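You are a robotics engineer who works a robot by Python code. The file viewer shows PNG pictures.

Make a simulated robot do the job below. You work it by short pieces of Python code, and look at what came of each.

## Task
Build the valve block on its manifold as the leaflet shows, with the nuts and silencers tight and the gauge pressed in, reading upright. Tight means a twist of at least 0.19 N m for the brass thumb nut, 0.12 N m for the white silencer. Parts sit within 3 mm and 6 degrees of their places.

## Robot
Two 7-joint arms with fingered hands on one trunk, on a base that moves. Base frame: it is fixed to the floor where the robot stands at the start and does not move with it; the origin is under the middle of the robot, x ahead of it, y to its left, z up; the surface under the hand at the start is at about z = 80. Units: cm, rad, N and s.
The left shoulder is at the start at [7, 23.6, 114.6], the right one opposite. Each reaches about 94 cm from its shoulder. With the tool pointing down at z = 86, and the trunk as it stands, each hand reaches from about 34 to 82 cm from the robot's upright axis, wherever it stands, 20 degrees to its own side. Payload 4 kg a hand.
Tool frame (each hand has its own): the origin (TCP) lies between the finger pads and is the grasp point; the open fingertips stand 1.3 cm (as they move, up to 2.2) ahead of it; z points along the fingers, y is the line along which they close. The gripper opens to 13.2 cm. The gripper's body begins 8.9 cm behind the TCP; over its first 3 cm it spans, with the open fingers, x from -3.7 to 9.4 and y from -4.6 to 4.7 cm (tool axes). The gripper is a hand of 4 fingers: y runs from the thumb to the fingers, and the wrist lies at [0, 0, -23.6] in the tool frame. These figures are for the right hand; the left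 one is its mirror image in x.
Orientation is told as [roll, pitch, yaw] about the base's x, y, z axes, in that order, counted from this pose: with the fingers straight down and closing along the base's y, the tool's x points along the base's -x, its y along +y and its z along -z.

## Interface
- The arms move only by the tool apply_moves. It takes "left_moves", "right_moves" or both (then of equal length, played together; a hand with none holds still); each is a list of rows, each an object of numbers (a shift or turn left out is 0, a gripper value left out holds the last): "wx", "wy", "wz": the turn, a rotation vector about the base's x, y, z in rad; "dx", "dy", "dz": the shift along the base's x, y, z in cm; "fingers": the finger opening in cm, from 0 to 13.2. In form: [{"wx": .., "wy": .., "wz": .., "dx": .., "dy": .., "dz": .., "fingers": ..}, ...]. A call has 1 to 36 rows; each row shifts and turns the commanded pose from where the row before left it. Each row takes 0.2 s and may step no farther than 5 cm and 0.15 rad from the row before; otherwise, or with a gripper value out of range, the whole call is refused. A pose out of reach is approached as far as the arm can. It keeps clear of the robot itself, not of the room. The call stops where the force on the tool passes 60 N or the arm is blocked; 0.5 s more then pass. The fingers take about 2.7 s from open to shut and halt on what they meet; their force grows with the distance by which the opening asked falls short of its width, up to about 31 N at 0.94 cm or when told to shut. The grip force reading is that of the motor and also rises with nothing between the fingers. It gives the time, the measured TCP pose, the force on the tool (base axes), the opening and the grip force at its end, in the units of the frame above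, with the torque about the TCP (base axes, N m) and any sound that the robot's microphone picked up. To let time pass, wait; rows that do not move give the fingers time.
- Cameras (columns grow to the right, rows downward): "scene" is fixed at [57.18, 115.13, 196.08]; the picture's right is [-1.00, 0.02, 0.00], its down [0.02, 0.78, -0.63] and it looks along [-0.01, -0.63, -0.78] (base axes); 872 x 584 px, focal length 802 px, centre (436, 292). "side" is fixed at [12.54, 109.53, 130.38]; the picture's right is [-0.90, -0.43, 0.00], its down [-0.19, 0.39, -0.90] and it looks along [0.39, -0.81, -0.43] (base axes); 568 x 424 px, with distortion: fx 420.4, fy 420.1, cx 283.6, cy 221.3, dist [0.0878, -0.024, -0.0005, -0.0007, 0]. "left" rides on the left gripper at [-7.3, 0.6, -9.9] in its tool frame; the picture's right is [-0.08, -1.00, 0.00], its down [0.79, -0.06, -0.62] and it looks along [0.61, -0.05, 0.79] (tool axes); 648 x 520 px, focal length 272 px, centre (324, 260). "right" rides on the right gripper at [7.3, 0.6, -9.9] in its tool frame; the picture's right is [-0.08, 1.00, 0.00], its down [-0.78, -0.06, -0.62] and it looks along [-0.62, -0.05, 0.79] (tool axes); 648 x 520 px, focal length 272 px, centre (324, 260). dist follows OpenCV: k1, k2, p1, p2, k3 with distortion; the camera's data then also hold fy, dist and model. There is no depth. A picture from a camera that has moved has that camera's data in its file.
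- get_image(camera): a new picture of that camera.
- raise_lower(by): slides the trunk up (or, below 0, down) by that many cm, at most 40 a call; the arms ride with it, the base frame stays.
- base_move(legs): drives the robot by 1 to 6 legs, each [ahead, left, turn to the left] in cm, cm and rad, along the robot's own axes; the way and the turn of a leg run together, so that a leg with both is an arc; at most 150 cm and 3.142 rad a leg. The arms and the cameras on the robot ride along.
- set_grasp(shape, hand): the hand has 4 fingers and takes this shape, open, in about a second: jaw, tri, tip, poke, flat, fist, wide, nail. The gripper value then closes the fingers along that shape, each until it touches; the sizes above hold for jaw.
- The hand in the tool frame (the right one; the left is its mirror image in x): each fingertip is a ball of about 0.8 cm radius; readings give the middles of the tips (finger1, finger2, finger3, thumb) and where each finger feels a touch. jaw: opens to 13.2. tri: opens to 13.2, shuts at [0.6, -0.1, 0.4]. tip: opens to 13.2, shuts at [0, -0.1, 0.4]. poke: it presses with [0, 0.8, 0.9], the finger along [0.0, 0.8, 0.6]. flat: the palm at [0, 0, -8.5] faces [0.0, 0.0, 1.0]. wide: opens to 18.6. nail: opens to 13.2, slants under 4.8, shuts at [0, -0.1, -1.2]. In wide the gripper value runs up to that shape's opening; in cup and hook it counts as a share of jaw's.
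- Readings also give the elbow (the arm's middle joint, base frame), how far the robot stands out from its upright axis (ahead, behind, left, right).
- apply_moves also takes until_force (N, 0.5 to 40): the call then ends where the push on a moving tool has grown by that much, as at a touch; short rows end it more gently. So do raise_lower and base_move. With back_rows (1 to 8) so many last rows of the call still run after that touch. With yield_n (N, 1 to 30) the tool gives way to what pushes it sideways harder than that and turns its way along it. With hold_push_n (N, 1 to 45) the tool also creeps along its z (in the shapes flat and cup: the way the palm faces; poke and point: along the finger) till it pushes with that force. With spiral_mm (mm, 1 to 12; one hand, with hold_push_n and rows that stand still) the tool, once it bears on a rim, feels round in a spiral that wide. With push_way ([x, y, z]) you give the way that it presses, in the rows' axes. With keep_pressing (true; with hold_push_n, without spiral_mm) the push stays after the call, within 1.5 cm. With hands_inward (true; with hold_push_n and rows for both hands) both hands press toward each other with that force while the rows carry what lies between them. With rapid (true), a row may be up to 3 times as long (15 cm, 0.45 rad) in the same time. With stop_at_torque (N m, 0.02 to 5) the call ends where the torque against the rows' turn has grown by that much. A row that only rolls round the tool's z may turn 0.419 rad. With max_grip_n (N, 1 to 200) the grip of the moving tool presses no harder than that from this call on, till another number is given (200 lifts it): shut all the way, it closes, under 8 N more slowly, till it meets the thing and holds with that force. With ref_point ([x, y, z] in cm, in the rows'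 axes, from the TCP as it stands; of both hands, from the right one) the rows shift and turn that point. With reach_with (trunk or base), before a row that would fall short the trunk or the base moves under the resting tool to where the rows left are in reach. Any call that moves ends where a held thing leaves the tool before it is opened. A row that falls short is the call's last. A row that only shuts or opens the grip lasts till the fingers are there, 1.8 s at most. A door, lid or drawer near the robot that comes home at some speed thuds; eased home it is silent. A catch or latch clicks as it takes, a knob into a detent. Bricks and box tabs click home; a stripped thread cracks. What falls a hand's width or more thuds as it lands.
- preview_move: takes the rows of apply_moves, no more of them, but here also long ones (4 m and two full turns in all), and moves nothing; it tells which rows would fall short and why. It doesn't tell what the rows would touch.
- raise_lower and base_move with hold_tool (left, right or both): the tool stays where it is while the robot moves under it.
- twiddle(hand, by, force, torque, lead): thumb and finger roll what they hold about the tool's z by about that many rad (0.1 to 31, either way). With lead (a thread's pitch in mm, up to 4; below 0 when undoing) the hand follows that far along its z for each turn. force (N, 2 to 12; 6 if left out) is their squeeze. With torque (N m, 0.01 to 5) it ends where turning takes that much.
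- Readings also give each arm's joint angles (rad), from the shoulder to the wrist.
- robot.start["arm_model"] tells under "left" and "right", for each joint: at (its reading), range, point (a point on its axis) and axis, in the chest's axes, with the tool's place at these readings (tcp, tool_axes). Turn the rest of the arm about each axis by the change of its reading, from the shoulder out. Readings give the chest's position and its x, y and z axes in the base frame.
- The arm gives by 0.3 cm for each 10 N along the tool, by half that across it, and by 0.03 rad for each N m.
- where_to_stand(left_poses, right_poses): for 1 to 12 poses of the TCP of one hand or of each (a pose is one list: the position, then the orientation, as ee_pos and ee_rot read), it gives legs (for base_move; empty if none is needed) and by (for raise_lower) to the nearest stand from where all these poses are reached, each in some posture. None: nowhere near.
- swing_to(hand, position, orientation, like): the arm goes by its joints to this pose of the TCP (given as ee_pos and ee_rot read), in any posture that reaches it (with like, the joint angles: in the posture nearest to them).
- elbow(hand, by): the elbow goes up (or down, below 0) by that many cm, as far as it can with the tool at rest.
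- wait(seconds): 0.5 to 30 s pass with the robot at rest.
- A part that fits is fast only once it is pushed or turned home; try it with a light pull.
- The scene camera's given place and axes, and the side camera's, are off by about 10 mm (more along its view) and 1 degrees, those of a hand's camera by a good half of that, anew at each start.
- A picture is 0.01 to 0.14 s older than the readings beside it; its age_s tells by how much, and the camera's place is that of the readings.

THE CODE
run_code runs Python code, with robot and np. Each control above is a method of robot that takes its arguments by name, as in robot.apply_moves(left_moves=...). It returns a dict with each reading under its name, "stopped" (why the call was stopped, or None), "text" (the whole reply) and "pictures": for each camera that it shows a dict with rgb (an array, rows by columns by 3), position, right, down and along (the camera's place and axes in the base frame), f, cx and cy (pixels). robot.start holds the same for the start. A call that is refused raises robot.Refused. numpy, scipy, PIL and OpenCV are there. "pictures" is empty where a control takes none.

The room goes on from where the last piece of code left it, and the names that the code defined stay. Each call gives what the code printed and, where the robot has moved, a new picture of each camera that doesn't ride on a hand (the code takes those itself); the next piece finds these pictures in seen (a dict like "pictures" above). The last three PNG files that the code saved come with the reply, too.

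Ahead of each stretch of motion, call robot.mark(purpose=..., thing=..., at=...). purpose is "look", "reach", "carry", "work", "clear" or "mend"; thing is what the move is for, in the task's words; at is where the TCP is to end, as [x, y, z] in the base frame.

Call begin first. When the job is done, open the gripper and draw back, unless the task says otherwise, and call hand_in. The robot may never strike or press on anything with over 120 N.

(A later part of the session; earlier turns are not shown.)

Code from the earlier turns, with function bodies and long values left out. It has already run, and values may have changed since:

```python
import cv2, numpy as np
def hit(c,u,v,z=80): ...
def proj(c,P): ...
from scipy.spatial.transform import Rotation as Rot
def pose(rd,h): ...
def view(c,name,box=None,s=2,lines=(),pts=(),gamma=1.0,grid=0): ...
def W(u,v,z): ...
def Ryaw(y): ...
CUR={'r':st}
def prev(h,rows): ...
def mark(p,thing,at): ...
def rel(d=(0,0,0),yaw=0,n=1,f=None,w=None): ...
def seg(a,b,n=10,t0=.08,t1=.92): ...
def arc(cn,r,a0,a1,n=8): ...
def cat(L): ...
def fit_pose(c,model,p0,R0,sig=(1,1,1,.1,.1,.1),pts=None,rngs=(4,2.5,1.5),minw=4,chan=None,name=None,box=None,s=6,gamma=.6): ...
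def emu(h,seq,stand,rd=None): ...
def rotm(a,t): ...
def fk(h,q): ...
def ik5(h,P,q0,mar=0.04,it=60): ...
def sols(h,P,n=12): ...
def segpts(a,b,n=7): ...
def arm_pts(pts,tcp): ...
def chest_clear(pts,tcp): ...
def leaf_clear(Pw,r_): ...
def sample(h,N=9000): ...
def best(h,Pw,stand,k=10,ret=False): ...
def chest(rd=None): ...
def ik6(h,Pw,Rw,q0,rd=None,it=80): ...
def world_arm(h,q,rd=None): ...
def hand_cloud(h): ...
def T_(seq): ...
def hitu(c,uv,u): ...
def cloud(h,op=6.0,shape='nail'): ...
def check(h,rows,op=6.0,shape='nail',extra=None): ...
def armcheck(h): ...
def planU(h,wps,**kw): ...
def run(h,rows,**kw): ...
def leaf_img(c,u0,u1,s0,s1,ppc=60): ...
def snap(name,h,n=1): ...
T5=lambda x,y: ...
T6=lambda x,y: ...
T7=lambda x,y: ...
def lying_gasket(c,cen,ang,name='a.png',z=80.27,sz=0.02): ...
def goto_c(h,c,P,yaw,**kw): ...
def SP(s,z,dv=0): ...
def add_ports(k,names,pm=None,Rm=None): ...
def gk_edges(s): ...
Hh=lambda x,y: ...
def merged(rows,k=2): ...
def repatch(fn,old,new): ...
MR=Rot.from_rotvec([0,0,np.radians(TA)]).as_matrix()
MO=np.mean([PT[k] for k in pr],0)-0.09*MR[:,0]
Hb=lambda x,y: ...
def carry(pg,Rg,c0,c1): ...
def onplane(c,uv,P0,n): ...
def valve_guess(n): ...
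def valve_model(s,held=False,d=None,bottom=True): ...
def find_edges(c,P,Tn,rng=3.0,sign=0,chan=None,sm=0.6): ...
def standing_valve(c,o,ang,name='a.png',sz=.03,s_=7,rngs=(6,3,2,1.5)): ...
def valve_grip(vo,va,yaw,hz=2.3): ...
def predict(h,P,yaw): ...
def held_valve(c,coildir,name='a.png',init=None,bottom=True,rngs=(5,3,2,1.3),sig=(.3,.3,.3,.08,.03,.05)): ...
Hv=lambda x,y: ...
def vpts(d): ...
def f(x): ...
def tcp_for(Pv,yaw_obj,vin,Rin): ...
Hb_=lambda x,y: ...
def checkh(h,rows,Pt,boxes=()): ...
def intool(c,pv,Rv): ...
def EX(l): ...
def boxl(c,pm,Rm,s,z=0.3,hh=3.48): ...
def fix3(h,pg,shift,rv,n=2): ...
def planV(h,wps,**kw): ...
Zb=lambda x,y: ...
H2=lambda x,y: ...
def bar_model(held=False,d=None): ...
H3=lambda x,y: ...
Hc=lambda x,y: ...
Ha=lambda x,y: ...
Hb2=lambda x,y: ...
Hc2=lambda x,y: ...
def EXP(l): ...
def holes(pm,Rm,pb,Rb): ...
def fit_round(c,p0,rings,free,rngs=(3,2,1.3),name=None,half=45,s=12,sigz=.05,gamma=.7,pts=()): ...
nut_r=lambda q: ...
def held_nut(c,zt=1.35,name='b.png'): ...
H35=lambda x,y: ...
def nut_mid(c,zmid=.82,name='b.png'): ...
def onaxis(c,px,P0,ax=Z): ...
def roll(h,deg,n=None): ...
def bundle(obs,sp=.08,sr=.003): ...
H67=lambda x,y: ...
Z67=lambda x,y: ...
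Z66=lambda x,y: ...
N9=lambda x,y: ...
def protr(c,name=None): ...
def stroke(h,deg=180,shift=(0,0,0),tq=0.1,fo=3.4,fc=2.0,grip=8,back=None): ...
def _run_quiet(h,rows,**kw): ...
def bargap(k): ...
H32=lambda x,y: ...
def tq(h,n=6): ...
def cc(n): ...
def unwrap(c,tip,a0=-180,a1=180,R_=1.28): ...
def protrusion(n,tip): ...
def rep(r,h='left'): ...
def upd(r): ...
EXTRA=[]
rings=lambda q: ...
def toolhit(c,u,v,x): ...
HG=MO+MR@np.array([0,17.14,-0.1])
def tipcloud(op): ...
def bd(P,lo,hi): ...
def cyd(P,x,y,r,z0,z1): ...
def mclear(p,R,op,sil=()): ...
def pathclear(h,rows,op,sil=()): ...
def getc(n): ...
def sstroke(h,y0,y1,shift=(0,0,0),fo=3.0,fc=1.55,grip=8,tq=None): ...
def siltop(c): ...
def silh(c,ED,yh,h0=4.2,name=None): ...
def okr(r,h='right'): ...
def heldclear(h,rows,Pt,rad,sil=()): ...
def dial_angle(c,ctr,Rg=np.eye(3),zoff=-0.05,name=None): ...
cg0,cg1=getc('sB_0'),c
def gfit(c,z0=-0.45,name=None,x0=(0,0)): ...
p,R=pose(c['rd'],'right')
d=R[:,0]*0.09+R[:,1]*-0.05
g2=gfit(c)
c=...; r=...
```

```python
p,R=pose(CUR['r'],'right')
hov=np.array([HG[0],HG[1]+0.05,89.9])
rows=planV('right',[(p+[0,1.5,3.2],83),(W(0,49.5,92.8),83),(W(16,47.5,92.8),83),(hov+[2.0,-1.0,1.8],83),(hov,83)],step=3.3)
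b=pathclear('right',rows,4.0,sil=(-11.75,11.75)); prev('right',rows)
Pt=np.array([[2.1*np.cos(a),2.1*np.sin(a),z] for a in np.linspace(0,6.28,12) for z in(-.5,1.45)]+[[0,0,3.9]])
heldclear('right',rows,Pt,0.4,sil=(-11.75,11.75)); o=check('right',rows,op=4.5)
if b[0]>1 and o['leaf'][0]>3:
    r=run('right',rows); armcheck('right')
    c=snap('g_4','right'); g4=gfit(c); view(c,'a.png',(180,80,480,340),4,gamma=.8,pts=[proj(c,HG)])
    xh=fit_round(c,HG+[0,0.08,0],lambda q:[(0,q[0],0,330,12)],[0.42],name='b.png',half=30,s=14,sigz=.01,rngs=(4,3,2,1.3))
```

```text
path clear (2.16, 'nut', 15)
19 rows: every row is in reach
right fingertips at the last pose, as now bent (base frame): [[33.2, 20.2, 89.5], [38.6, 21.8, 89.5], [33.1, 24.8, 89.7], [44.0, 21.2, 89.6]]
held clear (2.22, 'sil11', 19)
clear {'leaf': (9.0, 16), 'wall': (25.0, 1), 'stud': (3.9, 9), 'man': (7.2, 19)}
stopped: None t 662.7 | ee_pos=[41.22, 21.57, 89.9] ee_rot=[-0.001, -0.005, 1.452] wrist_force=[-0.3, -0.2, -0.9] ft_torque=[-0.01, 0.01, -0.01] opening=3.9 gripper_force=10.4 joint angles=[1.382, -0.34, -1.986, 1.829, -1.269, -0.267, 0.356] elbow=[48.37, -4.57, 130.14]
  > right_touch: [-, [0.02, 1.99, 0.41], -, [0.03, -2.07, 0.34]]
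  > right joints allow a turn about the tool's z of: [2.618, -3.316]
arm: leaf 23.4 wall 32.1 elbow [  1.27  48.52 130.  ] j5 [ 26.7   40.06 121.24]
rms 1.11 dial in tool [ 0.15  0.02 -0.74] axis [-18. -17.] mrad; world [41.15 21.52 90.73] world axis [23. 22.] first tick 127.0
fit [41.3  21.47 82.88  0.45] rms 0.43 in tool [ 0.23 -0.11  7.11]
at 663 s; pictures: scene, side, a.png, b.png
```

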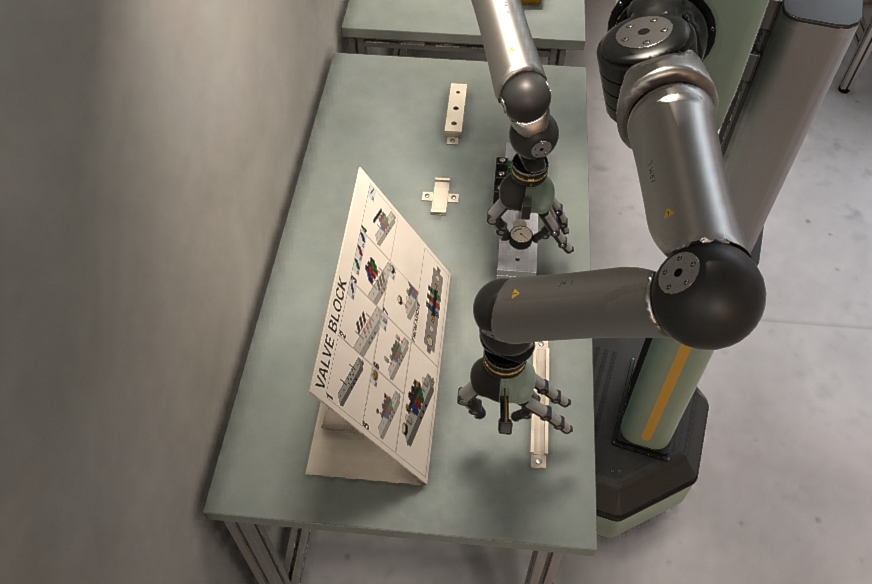

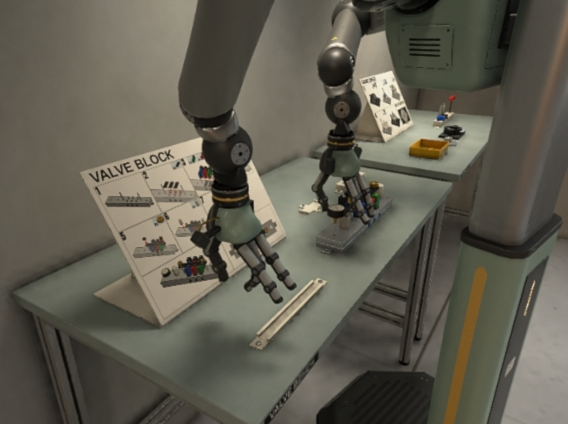

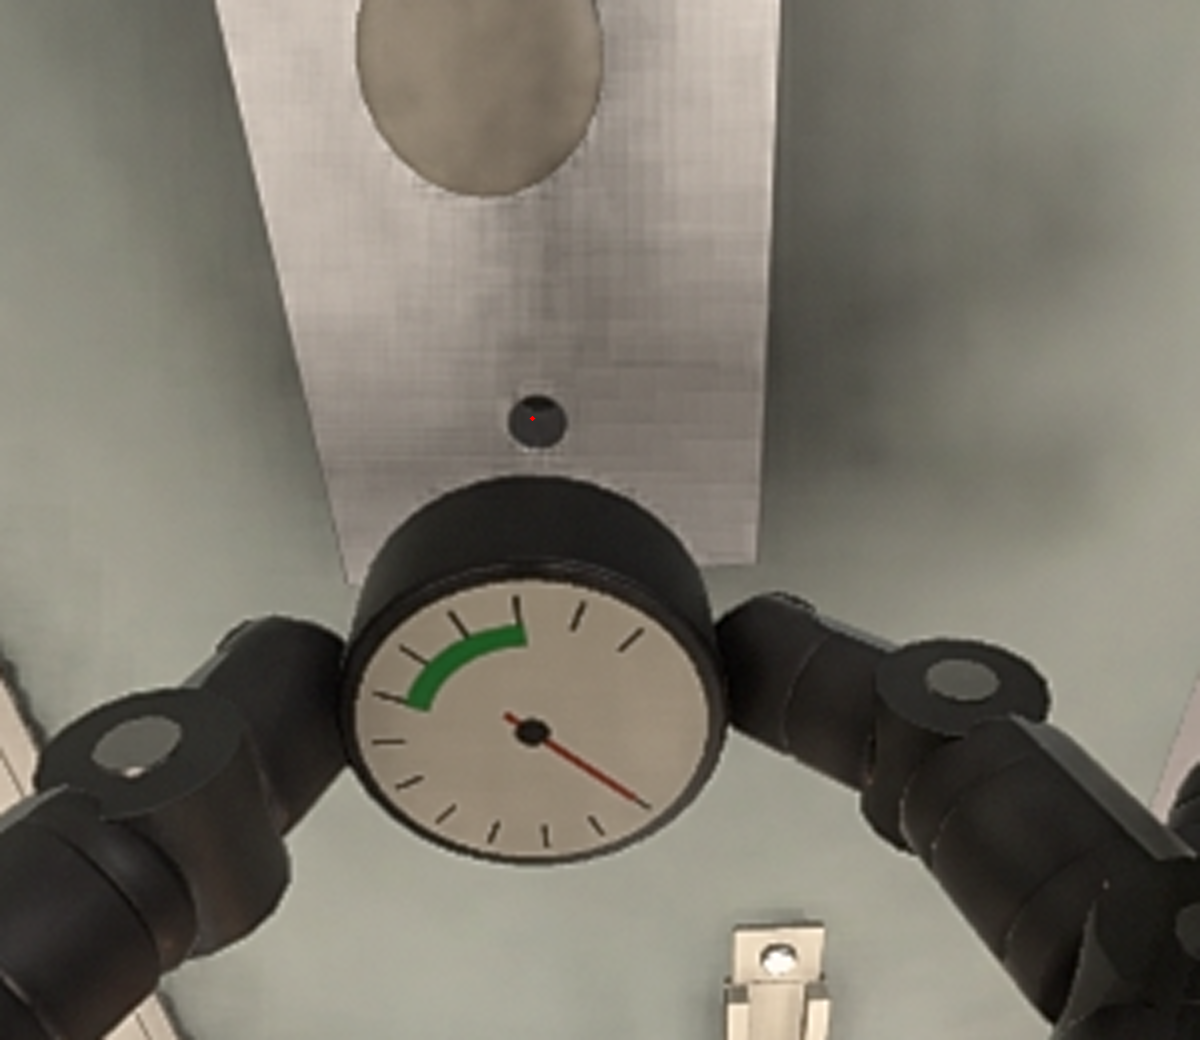

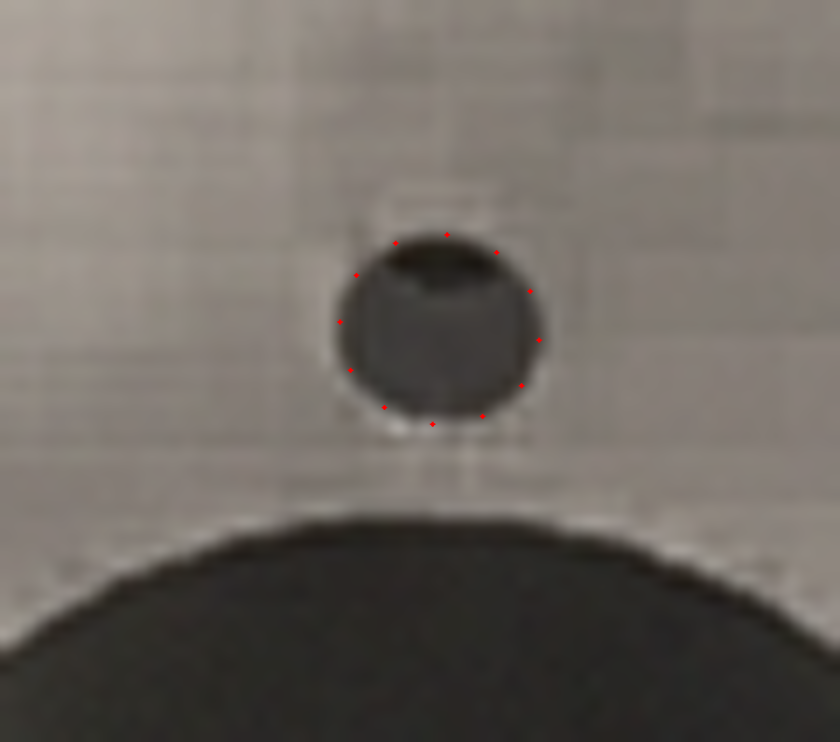

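```python
GMOD=cat([arc((0,0,0),1.84,0,345,30),arc((0,0,-1.93),2.02,-50,50,12)])
def gfit2(c,t0=(0.04,0.01,-0.52),name=None,rngs=(1.2,1.0,1.0)):
    p,R=pose(c['rd'],'right'); Rg0=R@np.diag([1,-1,-1.]); p0=p+R@np.array(t0)
    pg,Rg,rms=fit_pose(c,GMOD,p0,Rg0,sig=(.3,.3,.3,.1,.1,1e-4),rngs=rngs,name=name,box=(230,150,410,320),s=6,gamma=.8)
    ax=R.T@(-Rg[:,2]); t=R.T@(pg-p); a0,(sc,a1)=dial_angle(c,pg,Rot.align_vectors([Rg[:,2]],[[0,0,1]])[0].as_matrix(),zoff=0)
    print('rms %.2f dial in tool'%rms,t.round(3),'axis',(ax[:2]*1000).round(0),'mrad; tip',(t+ax*4.3).round(3),'first tick %.1f'%a1); return pg,Rg,t,ax
g3=gfit2(getc('g_3')); g4=gfit2(c)
EDG=cat([seg((3.55,11.5,-.1),(3.55,19.3,-.1),14),seg((-3.55,11.5,-.1),(-3.55,19.3,-.1),14),seg((-3.55,19.9,-.1),(-2.6,19.9,-.1),5),arc((0,11.75,3.85),1.215,20,160,12)])
def mfit(c,ED=EDG,pts=None,name=None):
    pm,Rm,rms=fit_pose(c,ED,MO+MR@[-.07,.08,0],MR,sig=(.3,.3,.3,.004,.004,.01),pts=pts,rngs=(4,2.5,1.5),name=name,box=(180,60,480,340),s=4,gamma=.8)
    p,R=pose(c['rd'],'right'); h_=pm+Rm@[0,17.14,-.1]; print('man rms %.2f'%rms,MR.T@(pm-MO),'hole in tool',(R.T@(h_-p)).round(3),'px',proj(c,h_),'yaw',np.degrees(np.arctan2(Rm[1,0],Rm[0,0])).round(2),'normal in tool',(R.T@-Rm[:,2]*1000)[:2].round(0)); return pm,Rm
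pm,Rm=mfit(c,name='a.png'); print(proj(c,xh[:3]), Rm.T@(hit(c,*proj(c,xh[:3]),(pm+Rm@[0,17.14,-.1])[2])-pm))
```

```text
rms 0.30 dial in tool [ 0.04  0.01 -0.51] axis [ -2. -14.] mrad; tip [ 0.03 -0.05  3.79] first tick 127.7
rms 0.26 dial in tool [ 0.02  0.   -0.5 ] axis [ -1. -15.] mrad; tip [ 0.02 -0.06  3.8 ] first tick 128.2
man rms 0.39 [-0.1   0.02  0.06] hole in tool [ 0.28 -0.11  6.98] px [313.92 185.23] yaw -7.15 normal in tool [ 2. -1.]
[313.92 185.15] [-0.   17.13 -0.1 ]
at 663 s; pictures: a.png
```

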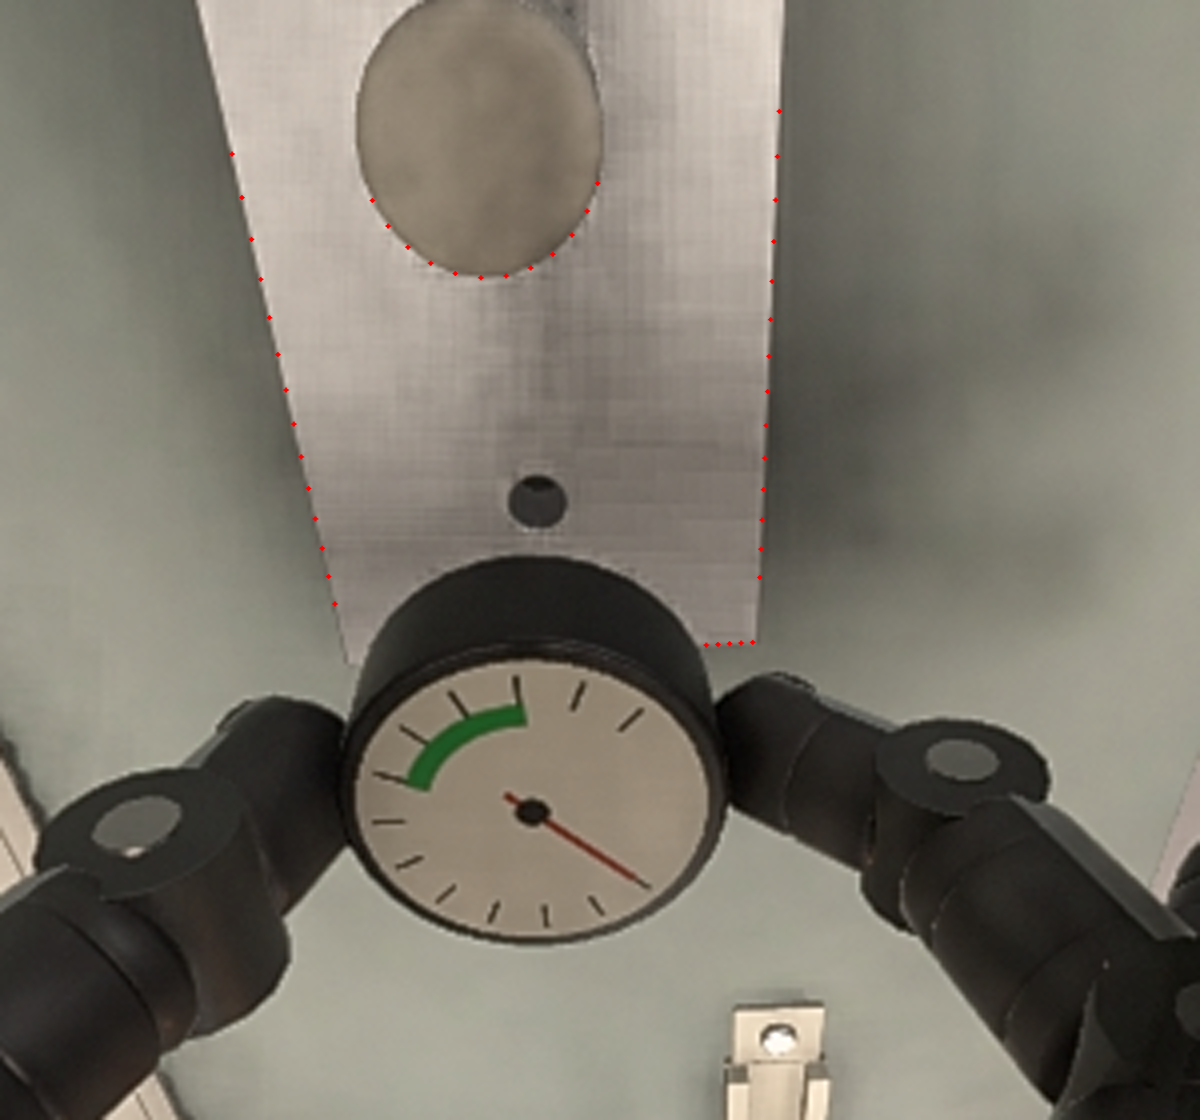

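```python
p,R=pose(c['rd'],'right'); d=R[:,0]*0.22+R[:,1]*-0.03
r=_run_quiet('right',rel((d[0],d[1],-1.7),n=2)+rel((0,0,-0.95),n=2),until_force=4); rep(r,'right')
c=snap('g_5','right'); g5=gfit2(c)
EDG2=cat([seg((3.55,11.0,-.1),(3.55,17.5,-.1),14),seg((-3.55,11.0,-.1),(-3.55,17.5,-.1),14),arc((0,11.75,3.85),1.215,20,160,12)])
pm,Rm=mfit(c,EDG2,name='a.png'); print('ref'); mfit(getc('g_4'),EDG2)
view(robot.get_image(camera='side')['pictures']['side'],'c.png',(312,195,362,245),18)
```

```text
[41.11, 21.28, 87.26] 83 F [0.1, -0.6, 0.0] fx 0.6 T [0.01, -0.03, 0.01] 10.1 3.9 [None, [0.07, 1.94, 0.39], None, [-0.04, -2.08, 0.3]] None
rms 0.26 dial in tool [ 0.02  0.   -0.5 ] axis [ -2. -15.] mrad; tip [ 0.02 -0.06  3.8 ] first tick 128.2
man rms 0.56 [-0.06  0.02 -0.04] hole in tool [-0.02 -0.22  4.32] px [311.3  209.64] yaw -7.12 normal in tool [4. 2.]
ref
man rms 0.35 [-0.09  0.01  0.1 ] hole in tool [ 0.29 -0.11  6.99] px [313.91 184.95] yaw -7.12 normal in tool [ 5. -2.]
at 664 s; pictures: scene, side, a.png, c.png
```

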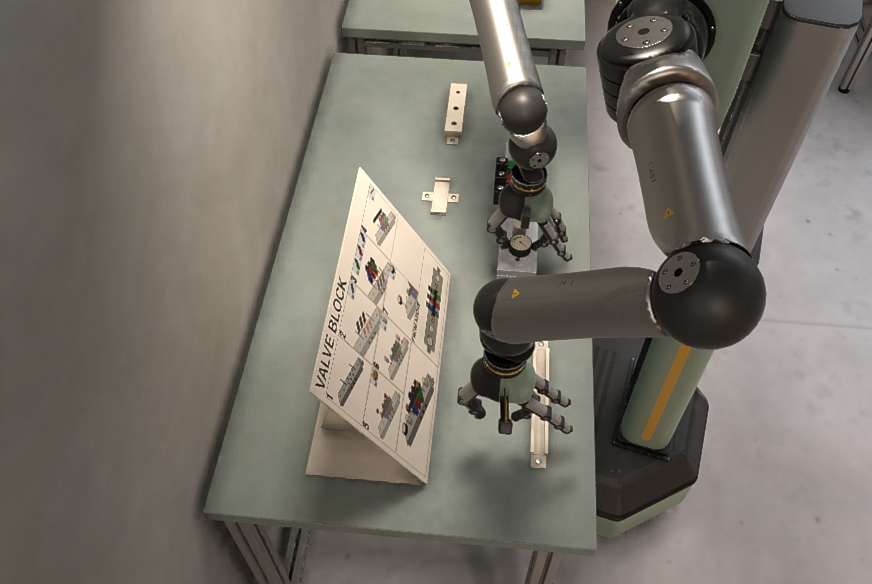

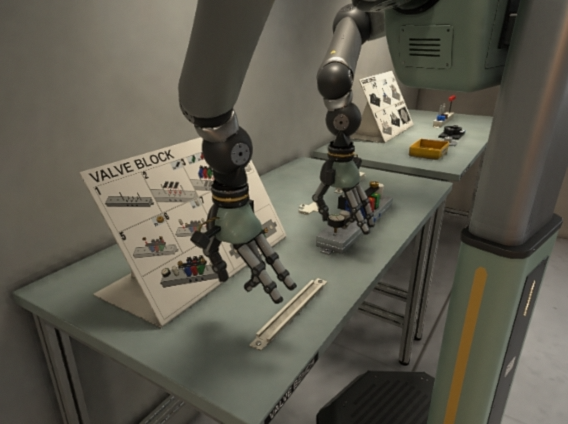

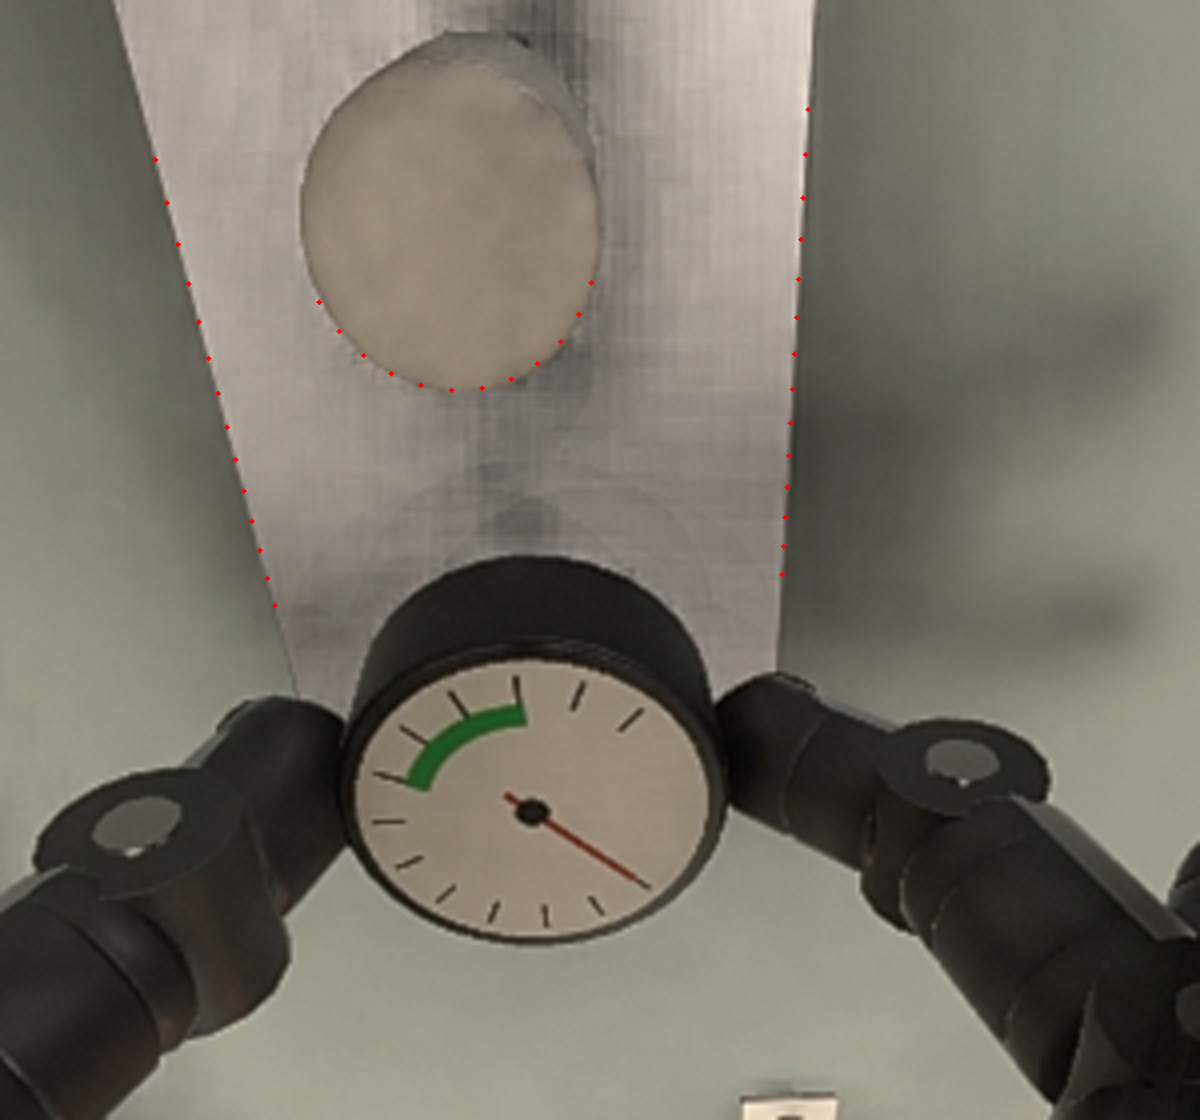

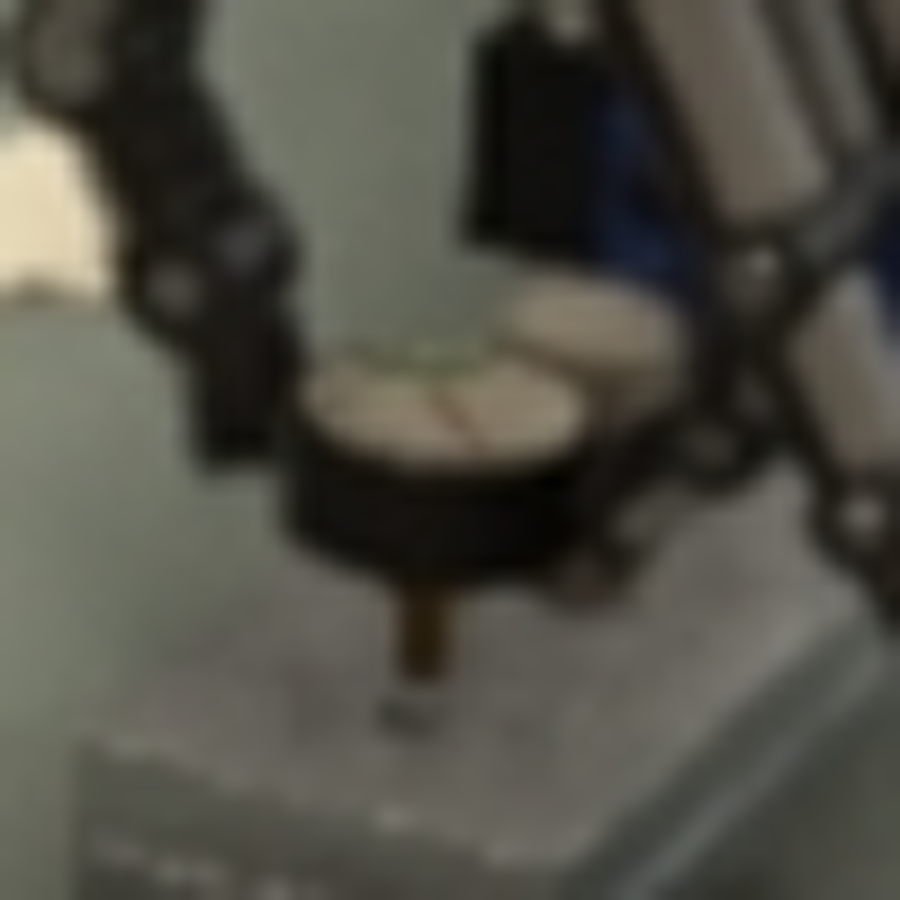

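```python
p,R=pose(c['rd'],'right'); d=R[:,0]*-0.04+R[:,1]*-0.16
r=_run_quiet('right',rel((d[0],d[1],-0.1))+rel((0,0,-2.2),n=12),until_force=5); rep(r,'right')
c=snap('g_6','right'); g6=gfit2(c,name='b.png')
pm,Rm=mfit(c,EDG2,name='a.png'); print(EXTRA)
view(robot.get_image(camera='side')['pictures']['side'],'c.png',(312,195,362,245),18)
```

```text
[41.41, 21.3, 85.12] 83 F [-0.7, 0.3, 3.6] fx -0.2 T [0.01, 0.05, -0.01] 10.4 3.86 [None, [0.05, 2.17, 0.47], None, [0.02, -2.02, 0.28]] None
rms 0.25 dial in tool [ 0.02  0.01 -0.56] axis [ 4. -4.] mrad; tip [ 0.04 -0.01  3.74] first tick 128.2
man rms 0.94 [-0.12 -0.01  0.06] hole in tool [0.01 0.03 2.21] px [314.83 228.72] yaw -7.33 normal in tool [0. 2.]
[(667.0, ['heard: snap'])]
at 667 s; pictures: scene, side, b.png, a.png, c.png
```

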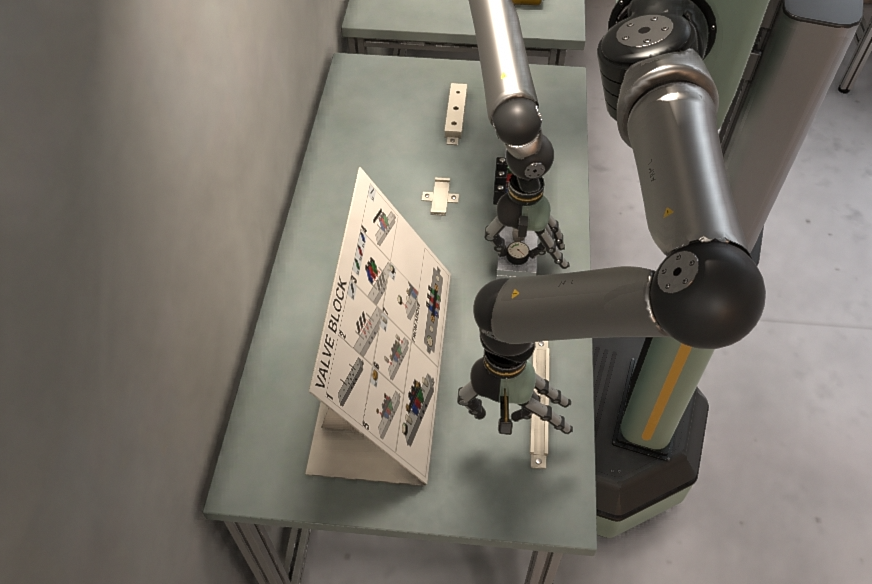

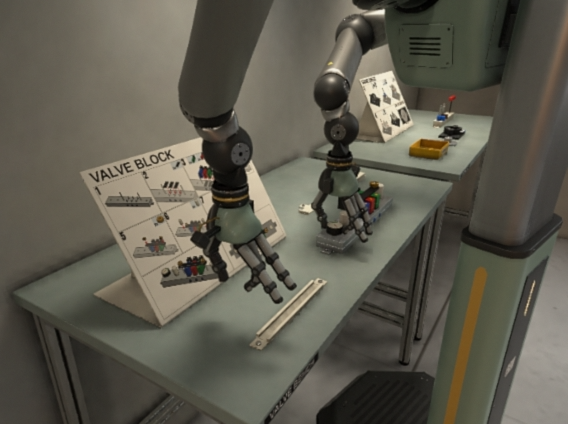

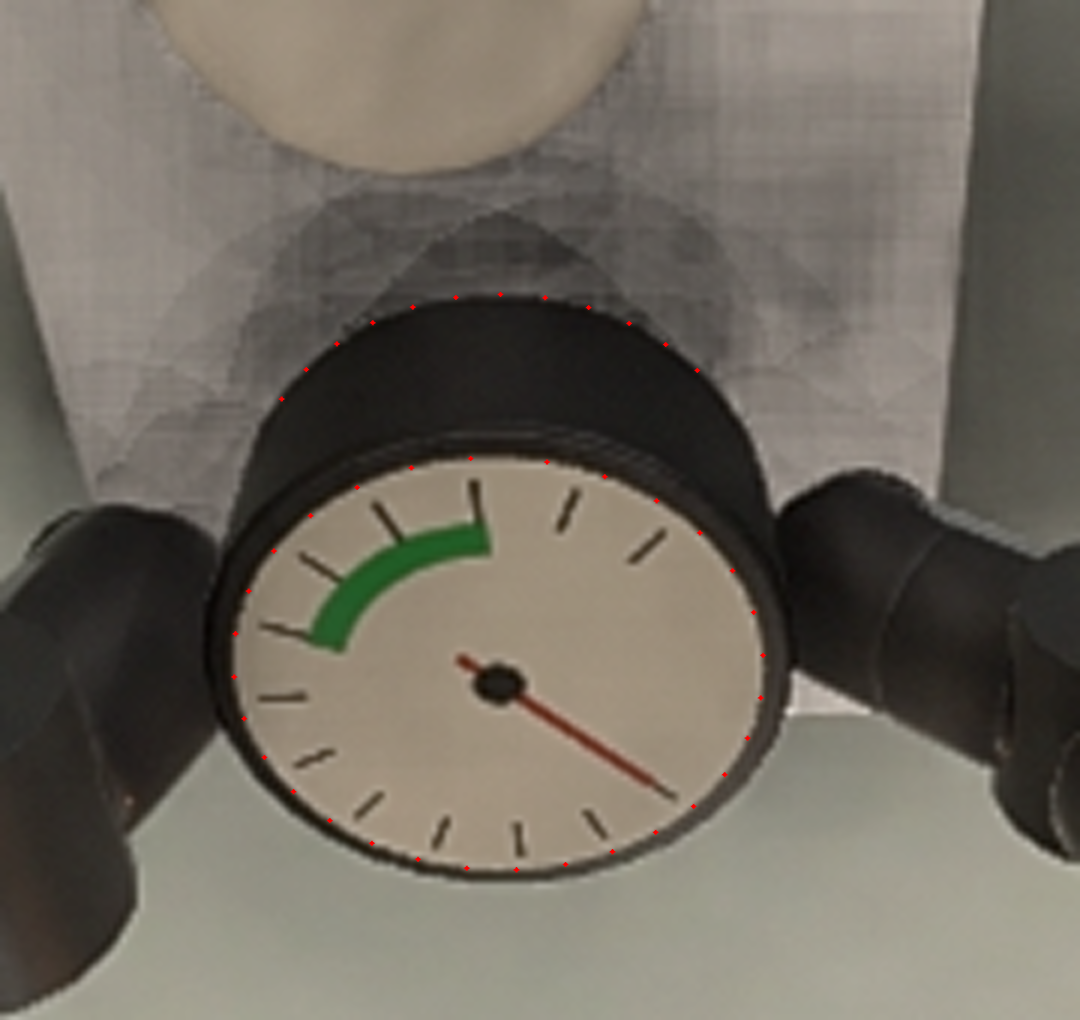

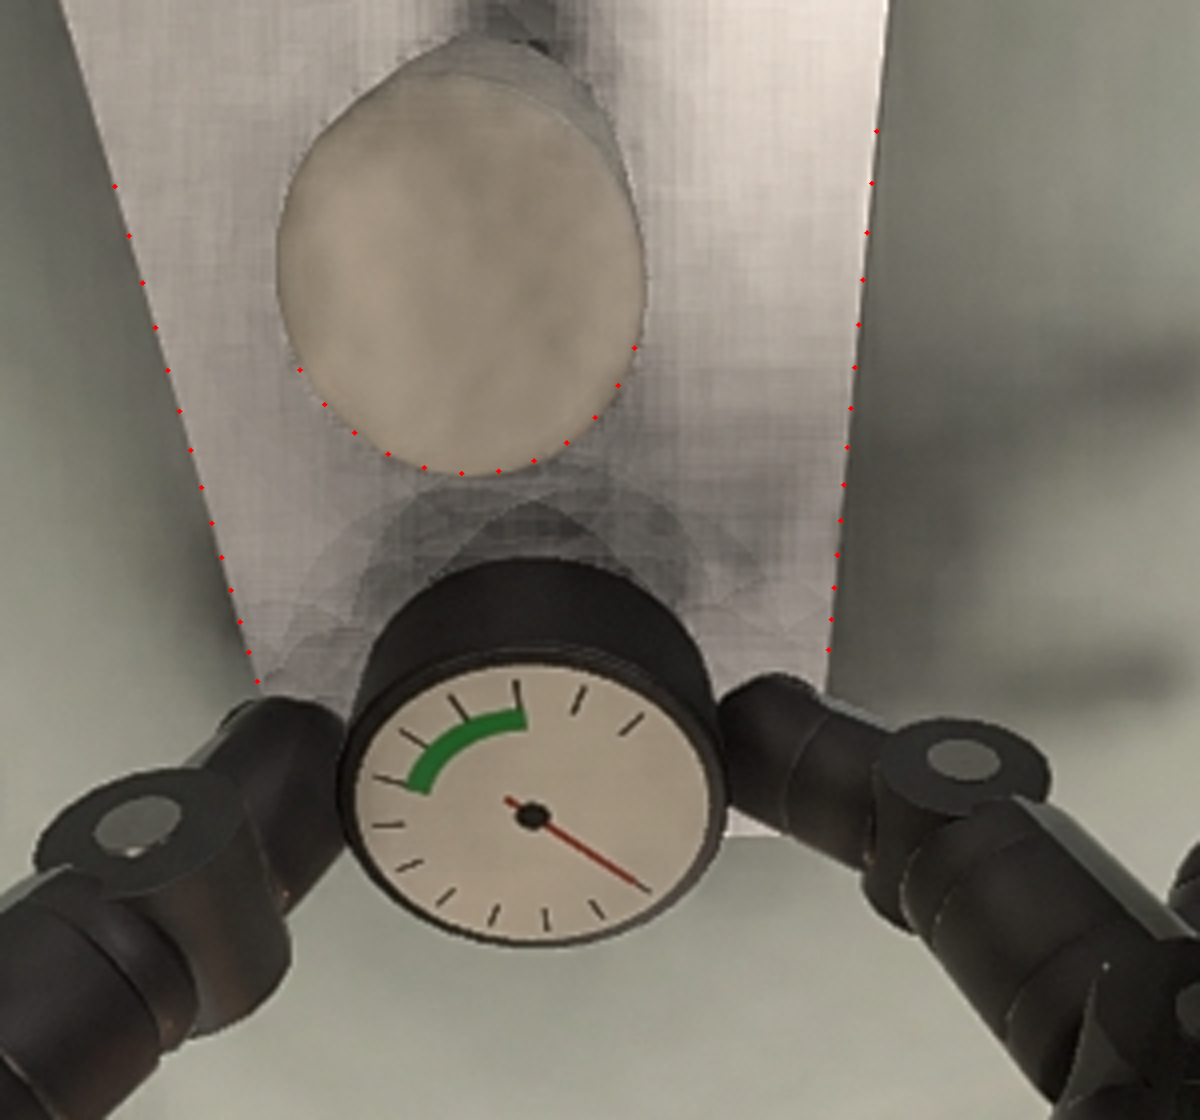

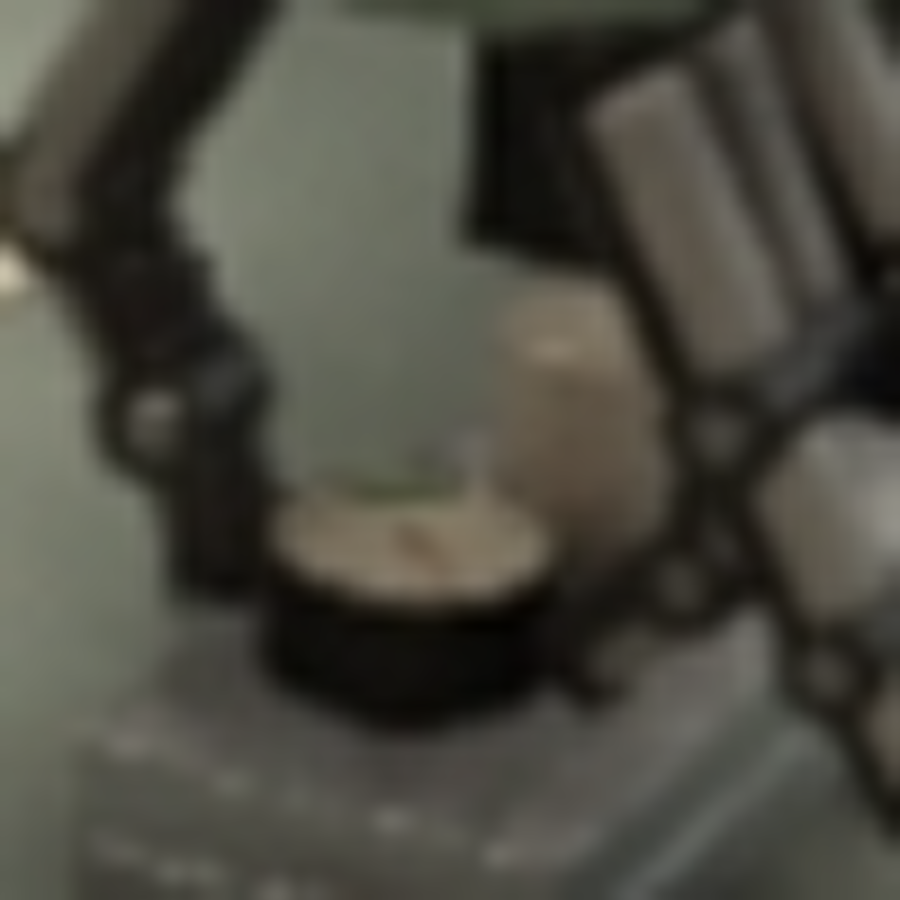

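```python
mark('work','gauge',[41.35,21.35,85.05])
r=_run_quiet('right',rel((0,0,-0.45),n=3)+rel(n=2),until_force=9); rep(r,'right'); print(r.get('right_mean force'))
c=snap('g_7','right'); g7=gfit2(c,t0=(0.02,0.01,-0.6),rngs=(1.5,1.2,1)); pm,Rm=mfit(c,EDG2); print('dial above face',(Rm.T@(g7[0]-pm))-[0,17.14,-.1])
r=_run_quiet('right',rel((0,0,0.8),n=5)+rel(n=2),until_force=14); rep(r,'right'); print(r.get('right_mean force'))
c=snap('g_8','right'); g8=gfit2(c,t0=(0.02,0.01,-0.56),rngs=(1.5,1.2,1),name='b.png'); pm,Rm=mfit(c,EDG2); print('dial above face',(Rm.T@(g8[0]-pm))-[0,17.14,-.1]); print(EXTRA)
```

```text
[41.41, 21.31, 85.09] 83 F [-1.2, 0.0, 1.5] fx 0.1 T [0.01, 0.06, -0.01] 10.1 3.94 [None, [-0.01, 2.13, 0.42], None, [-0.02, -2.16, 0.26]] stopped in row 4 (right hand): the force on the tool changed by as much as was asked; the commanded pose now lies on the row's line, as far along as the tool got
None
rms 0.31 dial in tool [ 0.01  0.04 -0.6 ] axis [ 4. -4.] mrad; tip [0.03 0.03 3.7 ] first tick 128.2
man rms 0.71 [-0.12 -0.01  0.07] hole in tool [0.02 0.04 2.19] px [314.85 228.8 ] yaw -7.34 normal in tool [ 1. -5.]
dial above face [0.01 0.   2.79]
[41.44, 21.48, 85.73] 83 F [-0.2, -1.4, -8.9] fx 1.5 T [0.0, -0.02, -0.02] 9.3 3.76 [None, [-0.13, 2.14, 0.49], None, [0.02, -2.08, 0.41]] None
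[0.48, -1.01, -8.77]
rms 0.92 dial in tool [ 0.11  0.05 -0.49] axis [69. -7.] mrad; tip [0.4  0.01 3.8 ] first tick 142.2
man rms 0.80 [-0.14  0.09  0.09] hole in tool [0.06 0.01 2.67] px [314.45 223.22] yaw -7.11 normal in tool [-0. -2.]
dial above face [-0.03 -0.05  3.16]
[(667.0, ['heard: snap'])]
at 670 s; pictures: scene, side, b.png
```

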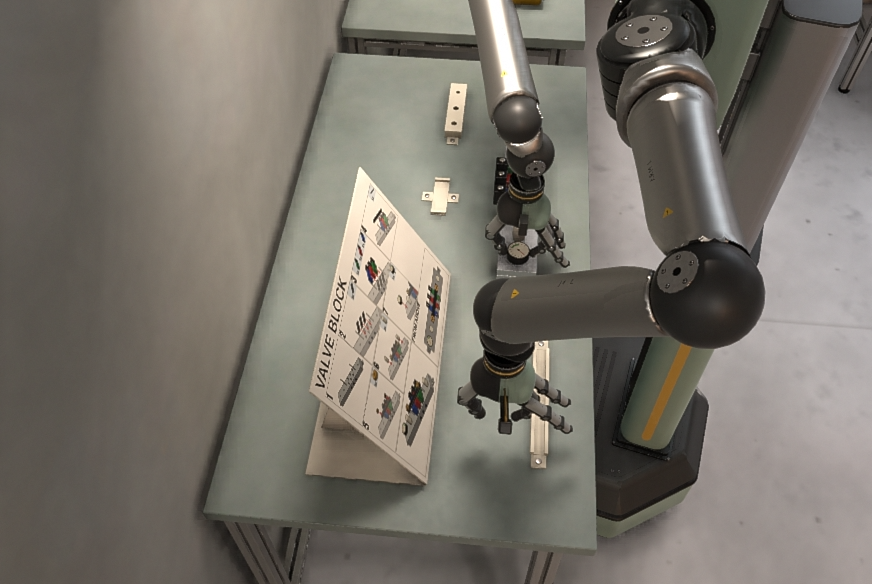

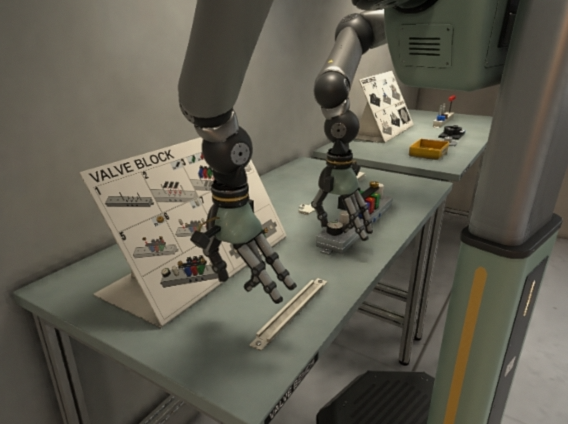

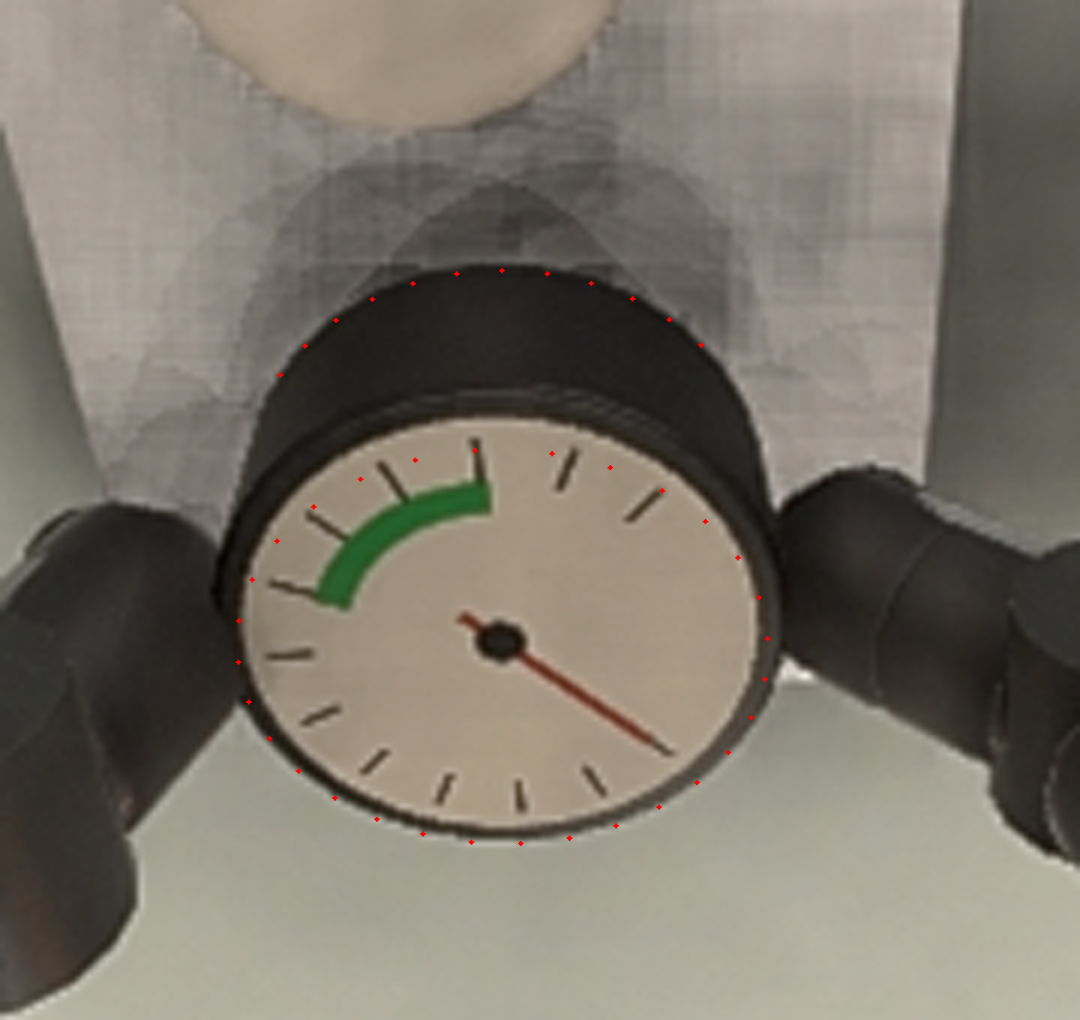

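```python
g8=gfit2(c,t0=(0.04,0.02,-0.12),rngs=(1.5,1.2,1),name='b.png'); print('dial above face',(Rm.T@(g8[0]-pm))-[0,17.14,-.1])
p,R=pose(CUR['r'],'right')
rows=planV('right',[(p+[0,0,4.5],None),(p+[1.5,-4,11],83),(W(2,47,104),83),(W(-12,48,108),83)],step=3.5)
pathclear('right',rows,6.0,sil=(-11.75,11.75)); prev('right',rows); check('right',rows,op=6.0)
```

```text
rms 0.25 dial in tool [ 0.06  0.01 -0.13] axis [ 5. -3.] mrad; tip [ 0.09 -0.    4.17] first tick 128.4
dial above face [ 0.  -0.   2.8]
path clear (1.88, 'man', 1)
17 rows: every row is in reach
right fingertips at the last pose, as now bent (base frame): [[38.3, -19.1, 107.7], [43.6, -17.4, 107.7], [38.1, -14.5, 108.0], [49.0, -18.1, 107.9]]
clear {'leaf': (8.7, 1), 'wall': (29.9, 16), 'stud': (5.7, 1), 'man': (3.6, 1)}
at 670 s; pictures: scene, side, b.png
```

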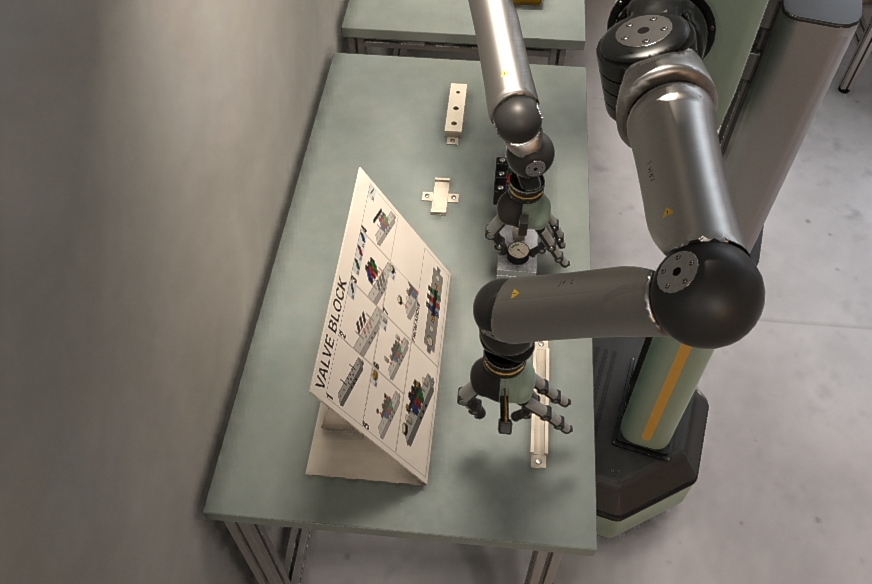

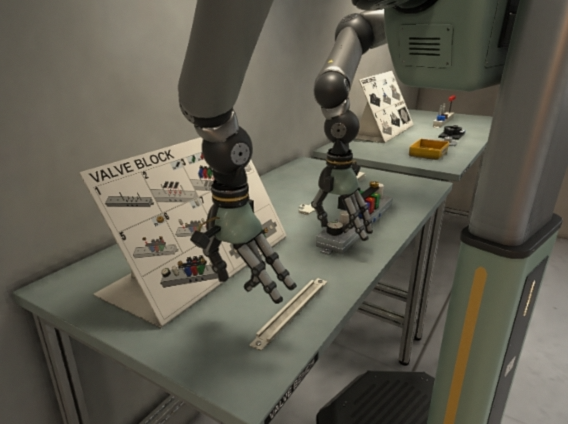

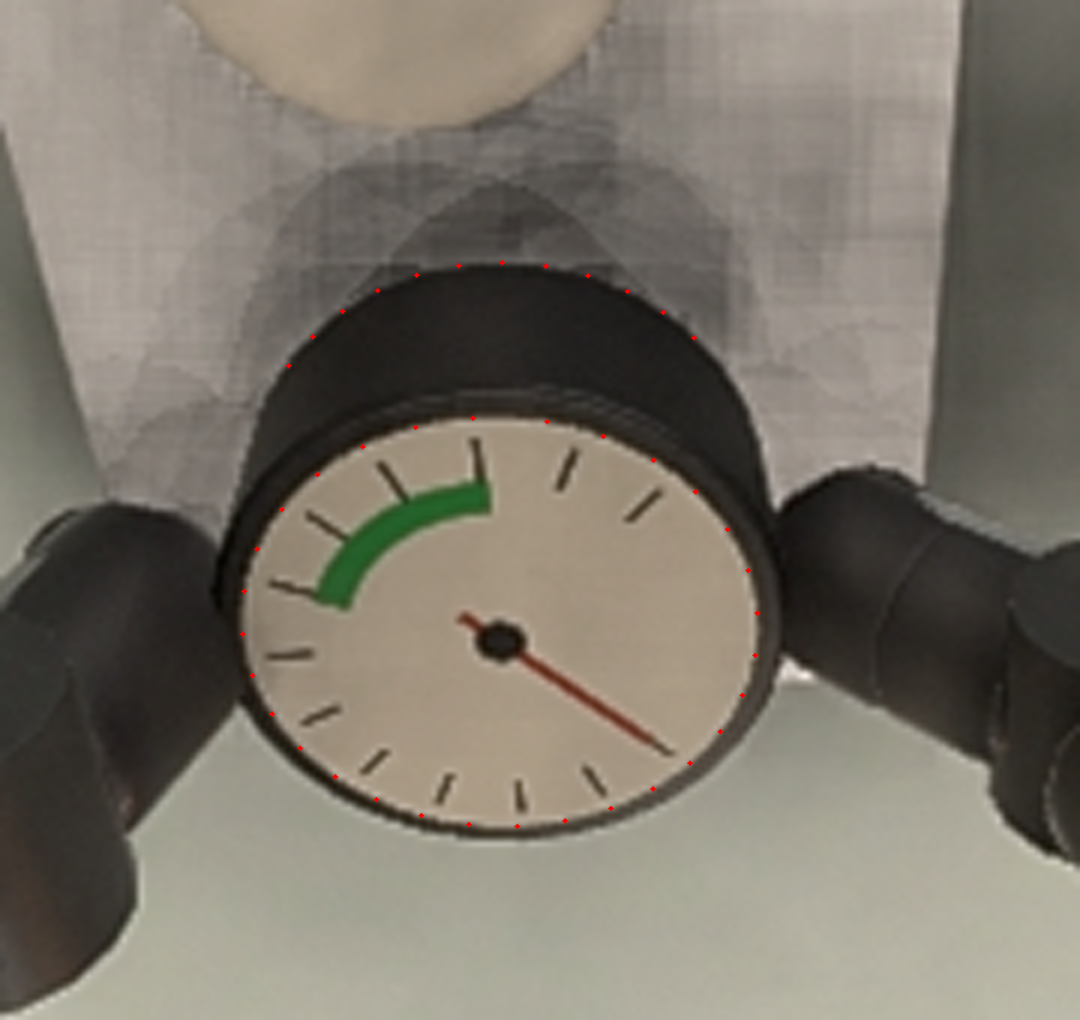

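```python
mark('clear','gauge',W(-12,48,108))
r=_run_quiet('right',rel((0,0,-0.25),f=6.2)); rep(r,'right')
p,R=pose(CUR['r'],'right')
rows=planV('right',[(p+[0,0,4.5],None),(p+[1.5,-4,11],83),(W(2,47,103),83),(W(-12,46,106),83)],step=3.5,f=8.0,fspan=(0.4,1))
r=run('right',rows); print(EXTRA)
c=snap('fin','right'); q=proj(c,MO+[0,0,2]); print(q); view(c,'a.png',(q[0]-110,q[1]-130,q[0]+110,q[1]+100),5,gamma=.8)
view(robot.get_image(camera='side')['pictures']['side'],'b.png',(305,165,405,262),11)
view(robot.get_image(camera='scene')['pictures']['scene'],'c.png',(470,120,570,290),7)
```

```text
[41.19, 21.35, 85.63] 83 F [0.2, 0.4, -0.6] fx -0.4 T [-0.01, -0.04, 0.03] 0.1 6.12 None None
stopped: None t 675.1 | ee_pos=[44.51, -17.46, 106.04] ee_rot=[-0.002, 0.0, 1.445] wrist_force=[0.2, 0.5, -0.1] ft_torque=[-0.02, 0.04, 0.02] opening=7.81 gripper_force=0.1 joint angles=[1.969, 0.878, -2.061, 2.33, -1.269, 0.059, -0.405] elbow=[27.26, -38.83, 145.55]
  > right joints allow a turn about the tool's z of: [3.316, -2.618]
[(667.0, ['heard: snap'])]
[383.56 277.48]
at 675 s; pictures: scene, side, a.png, b.png, c.png
```

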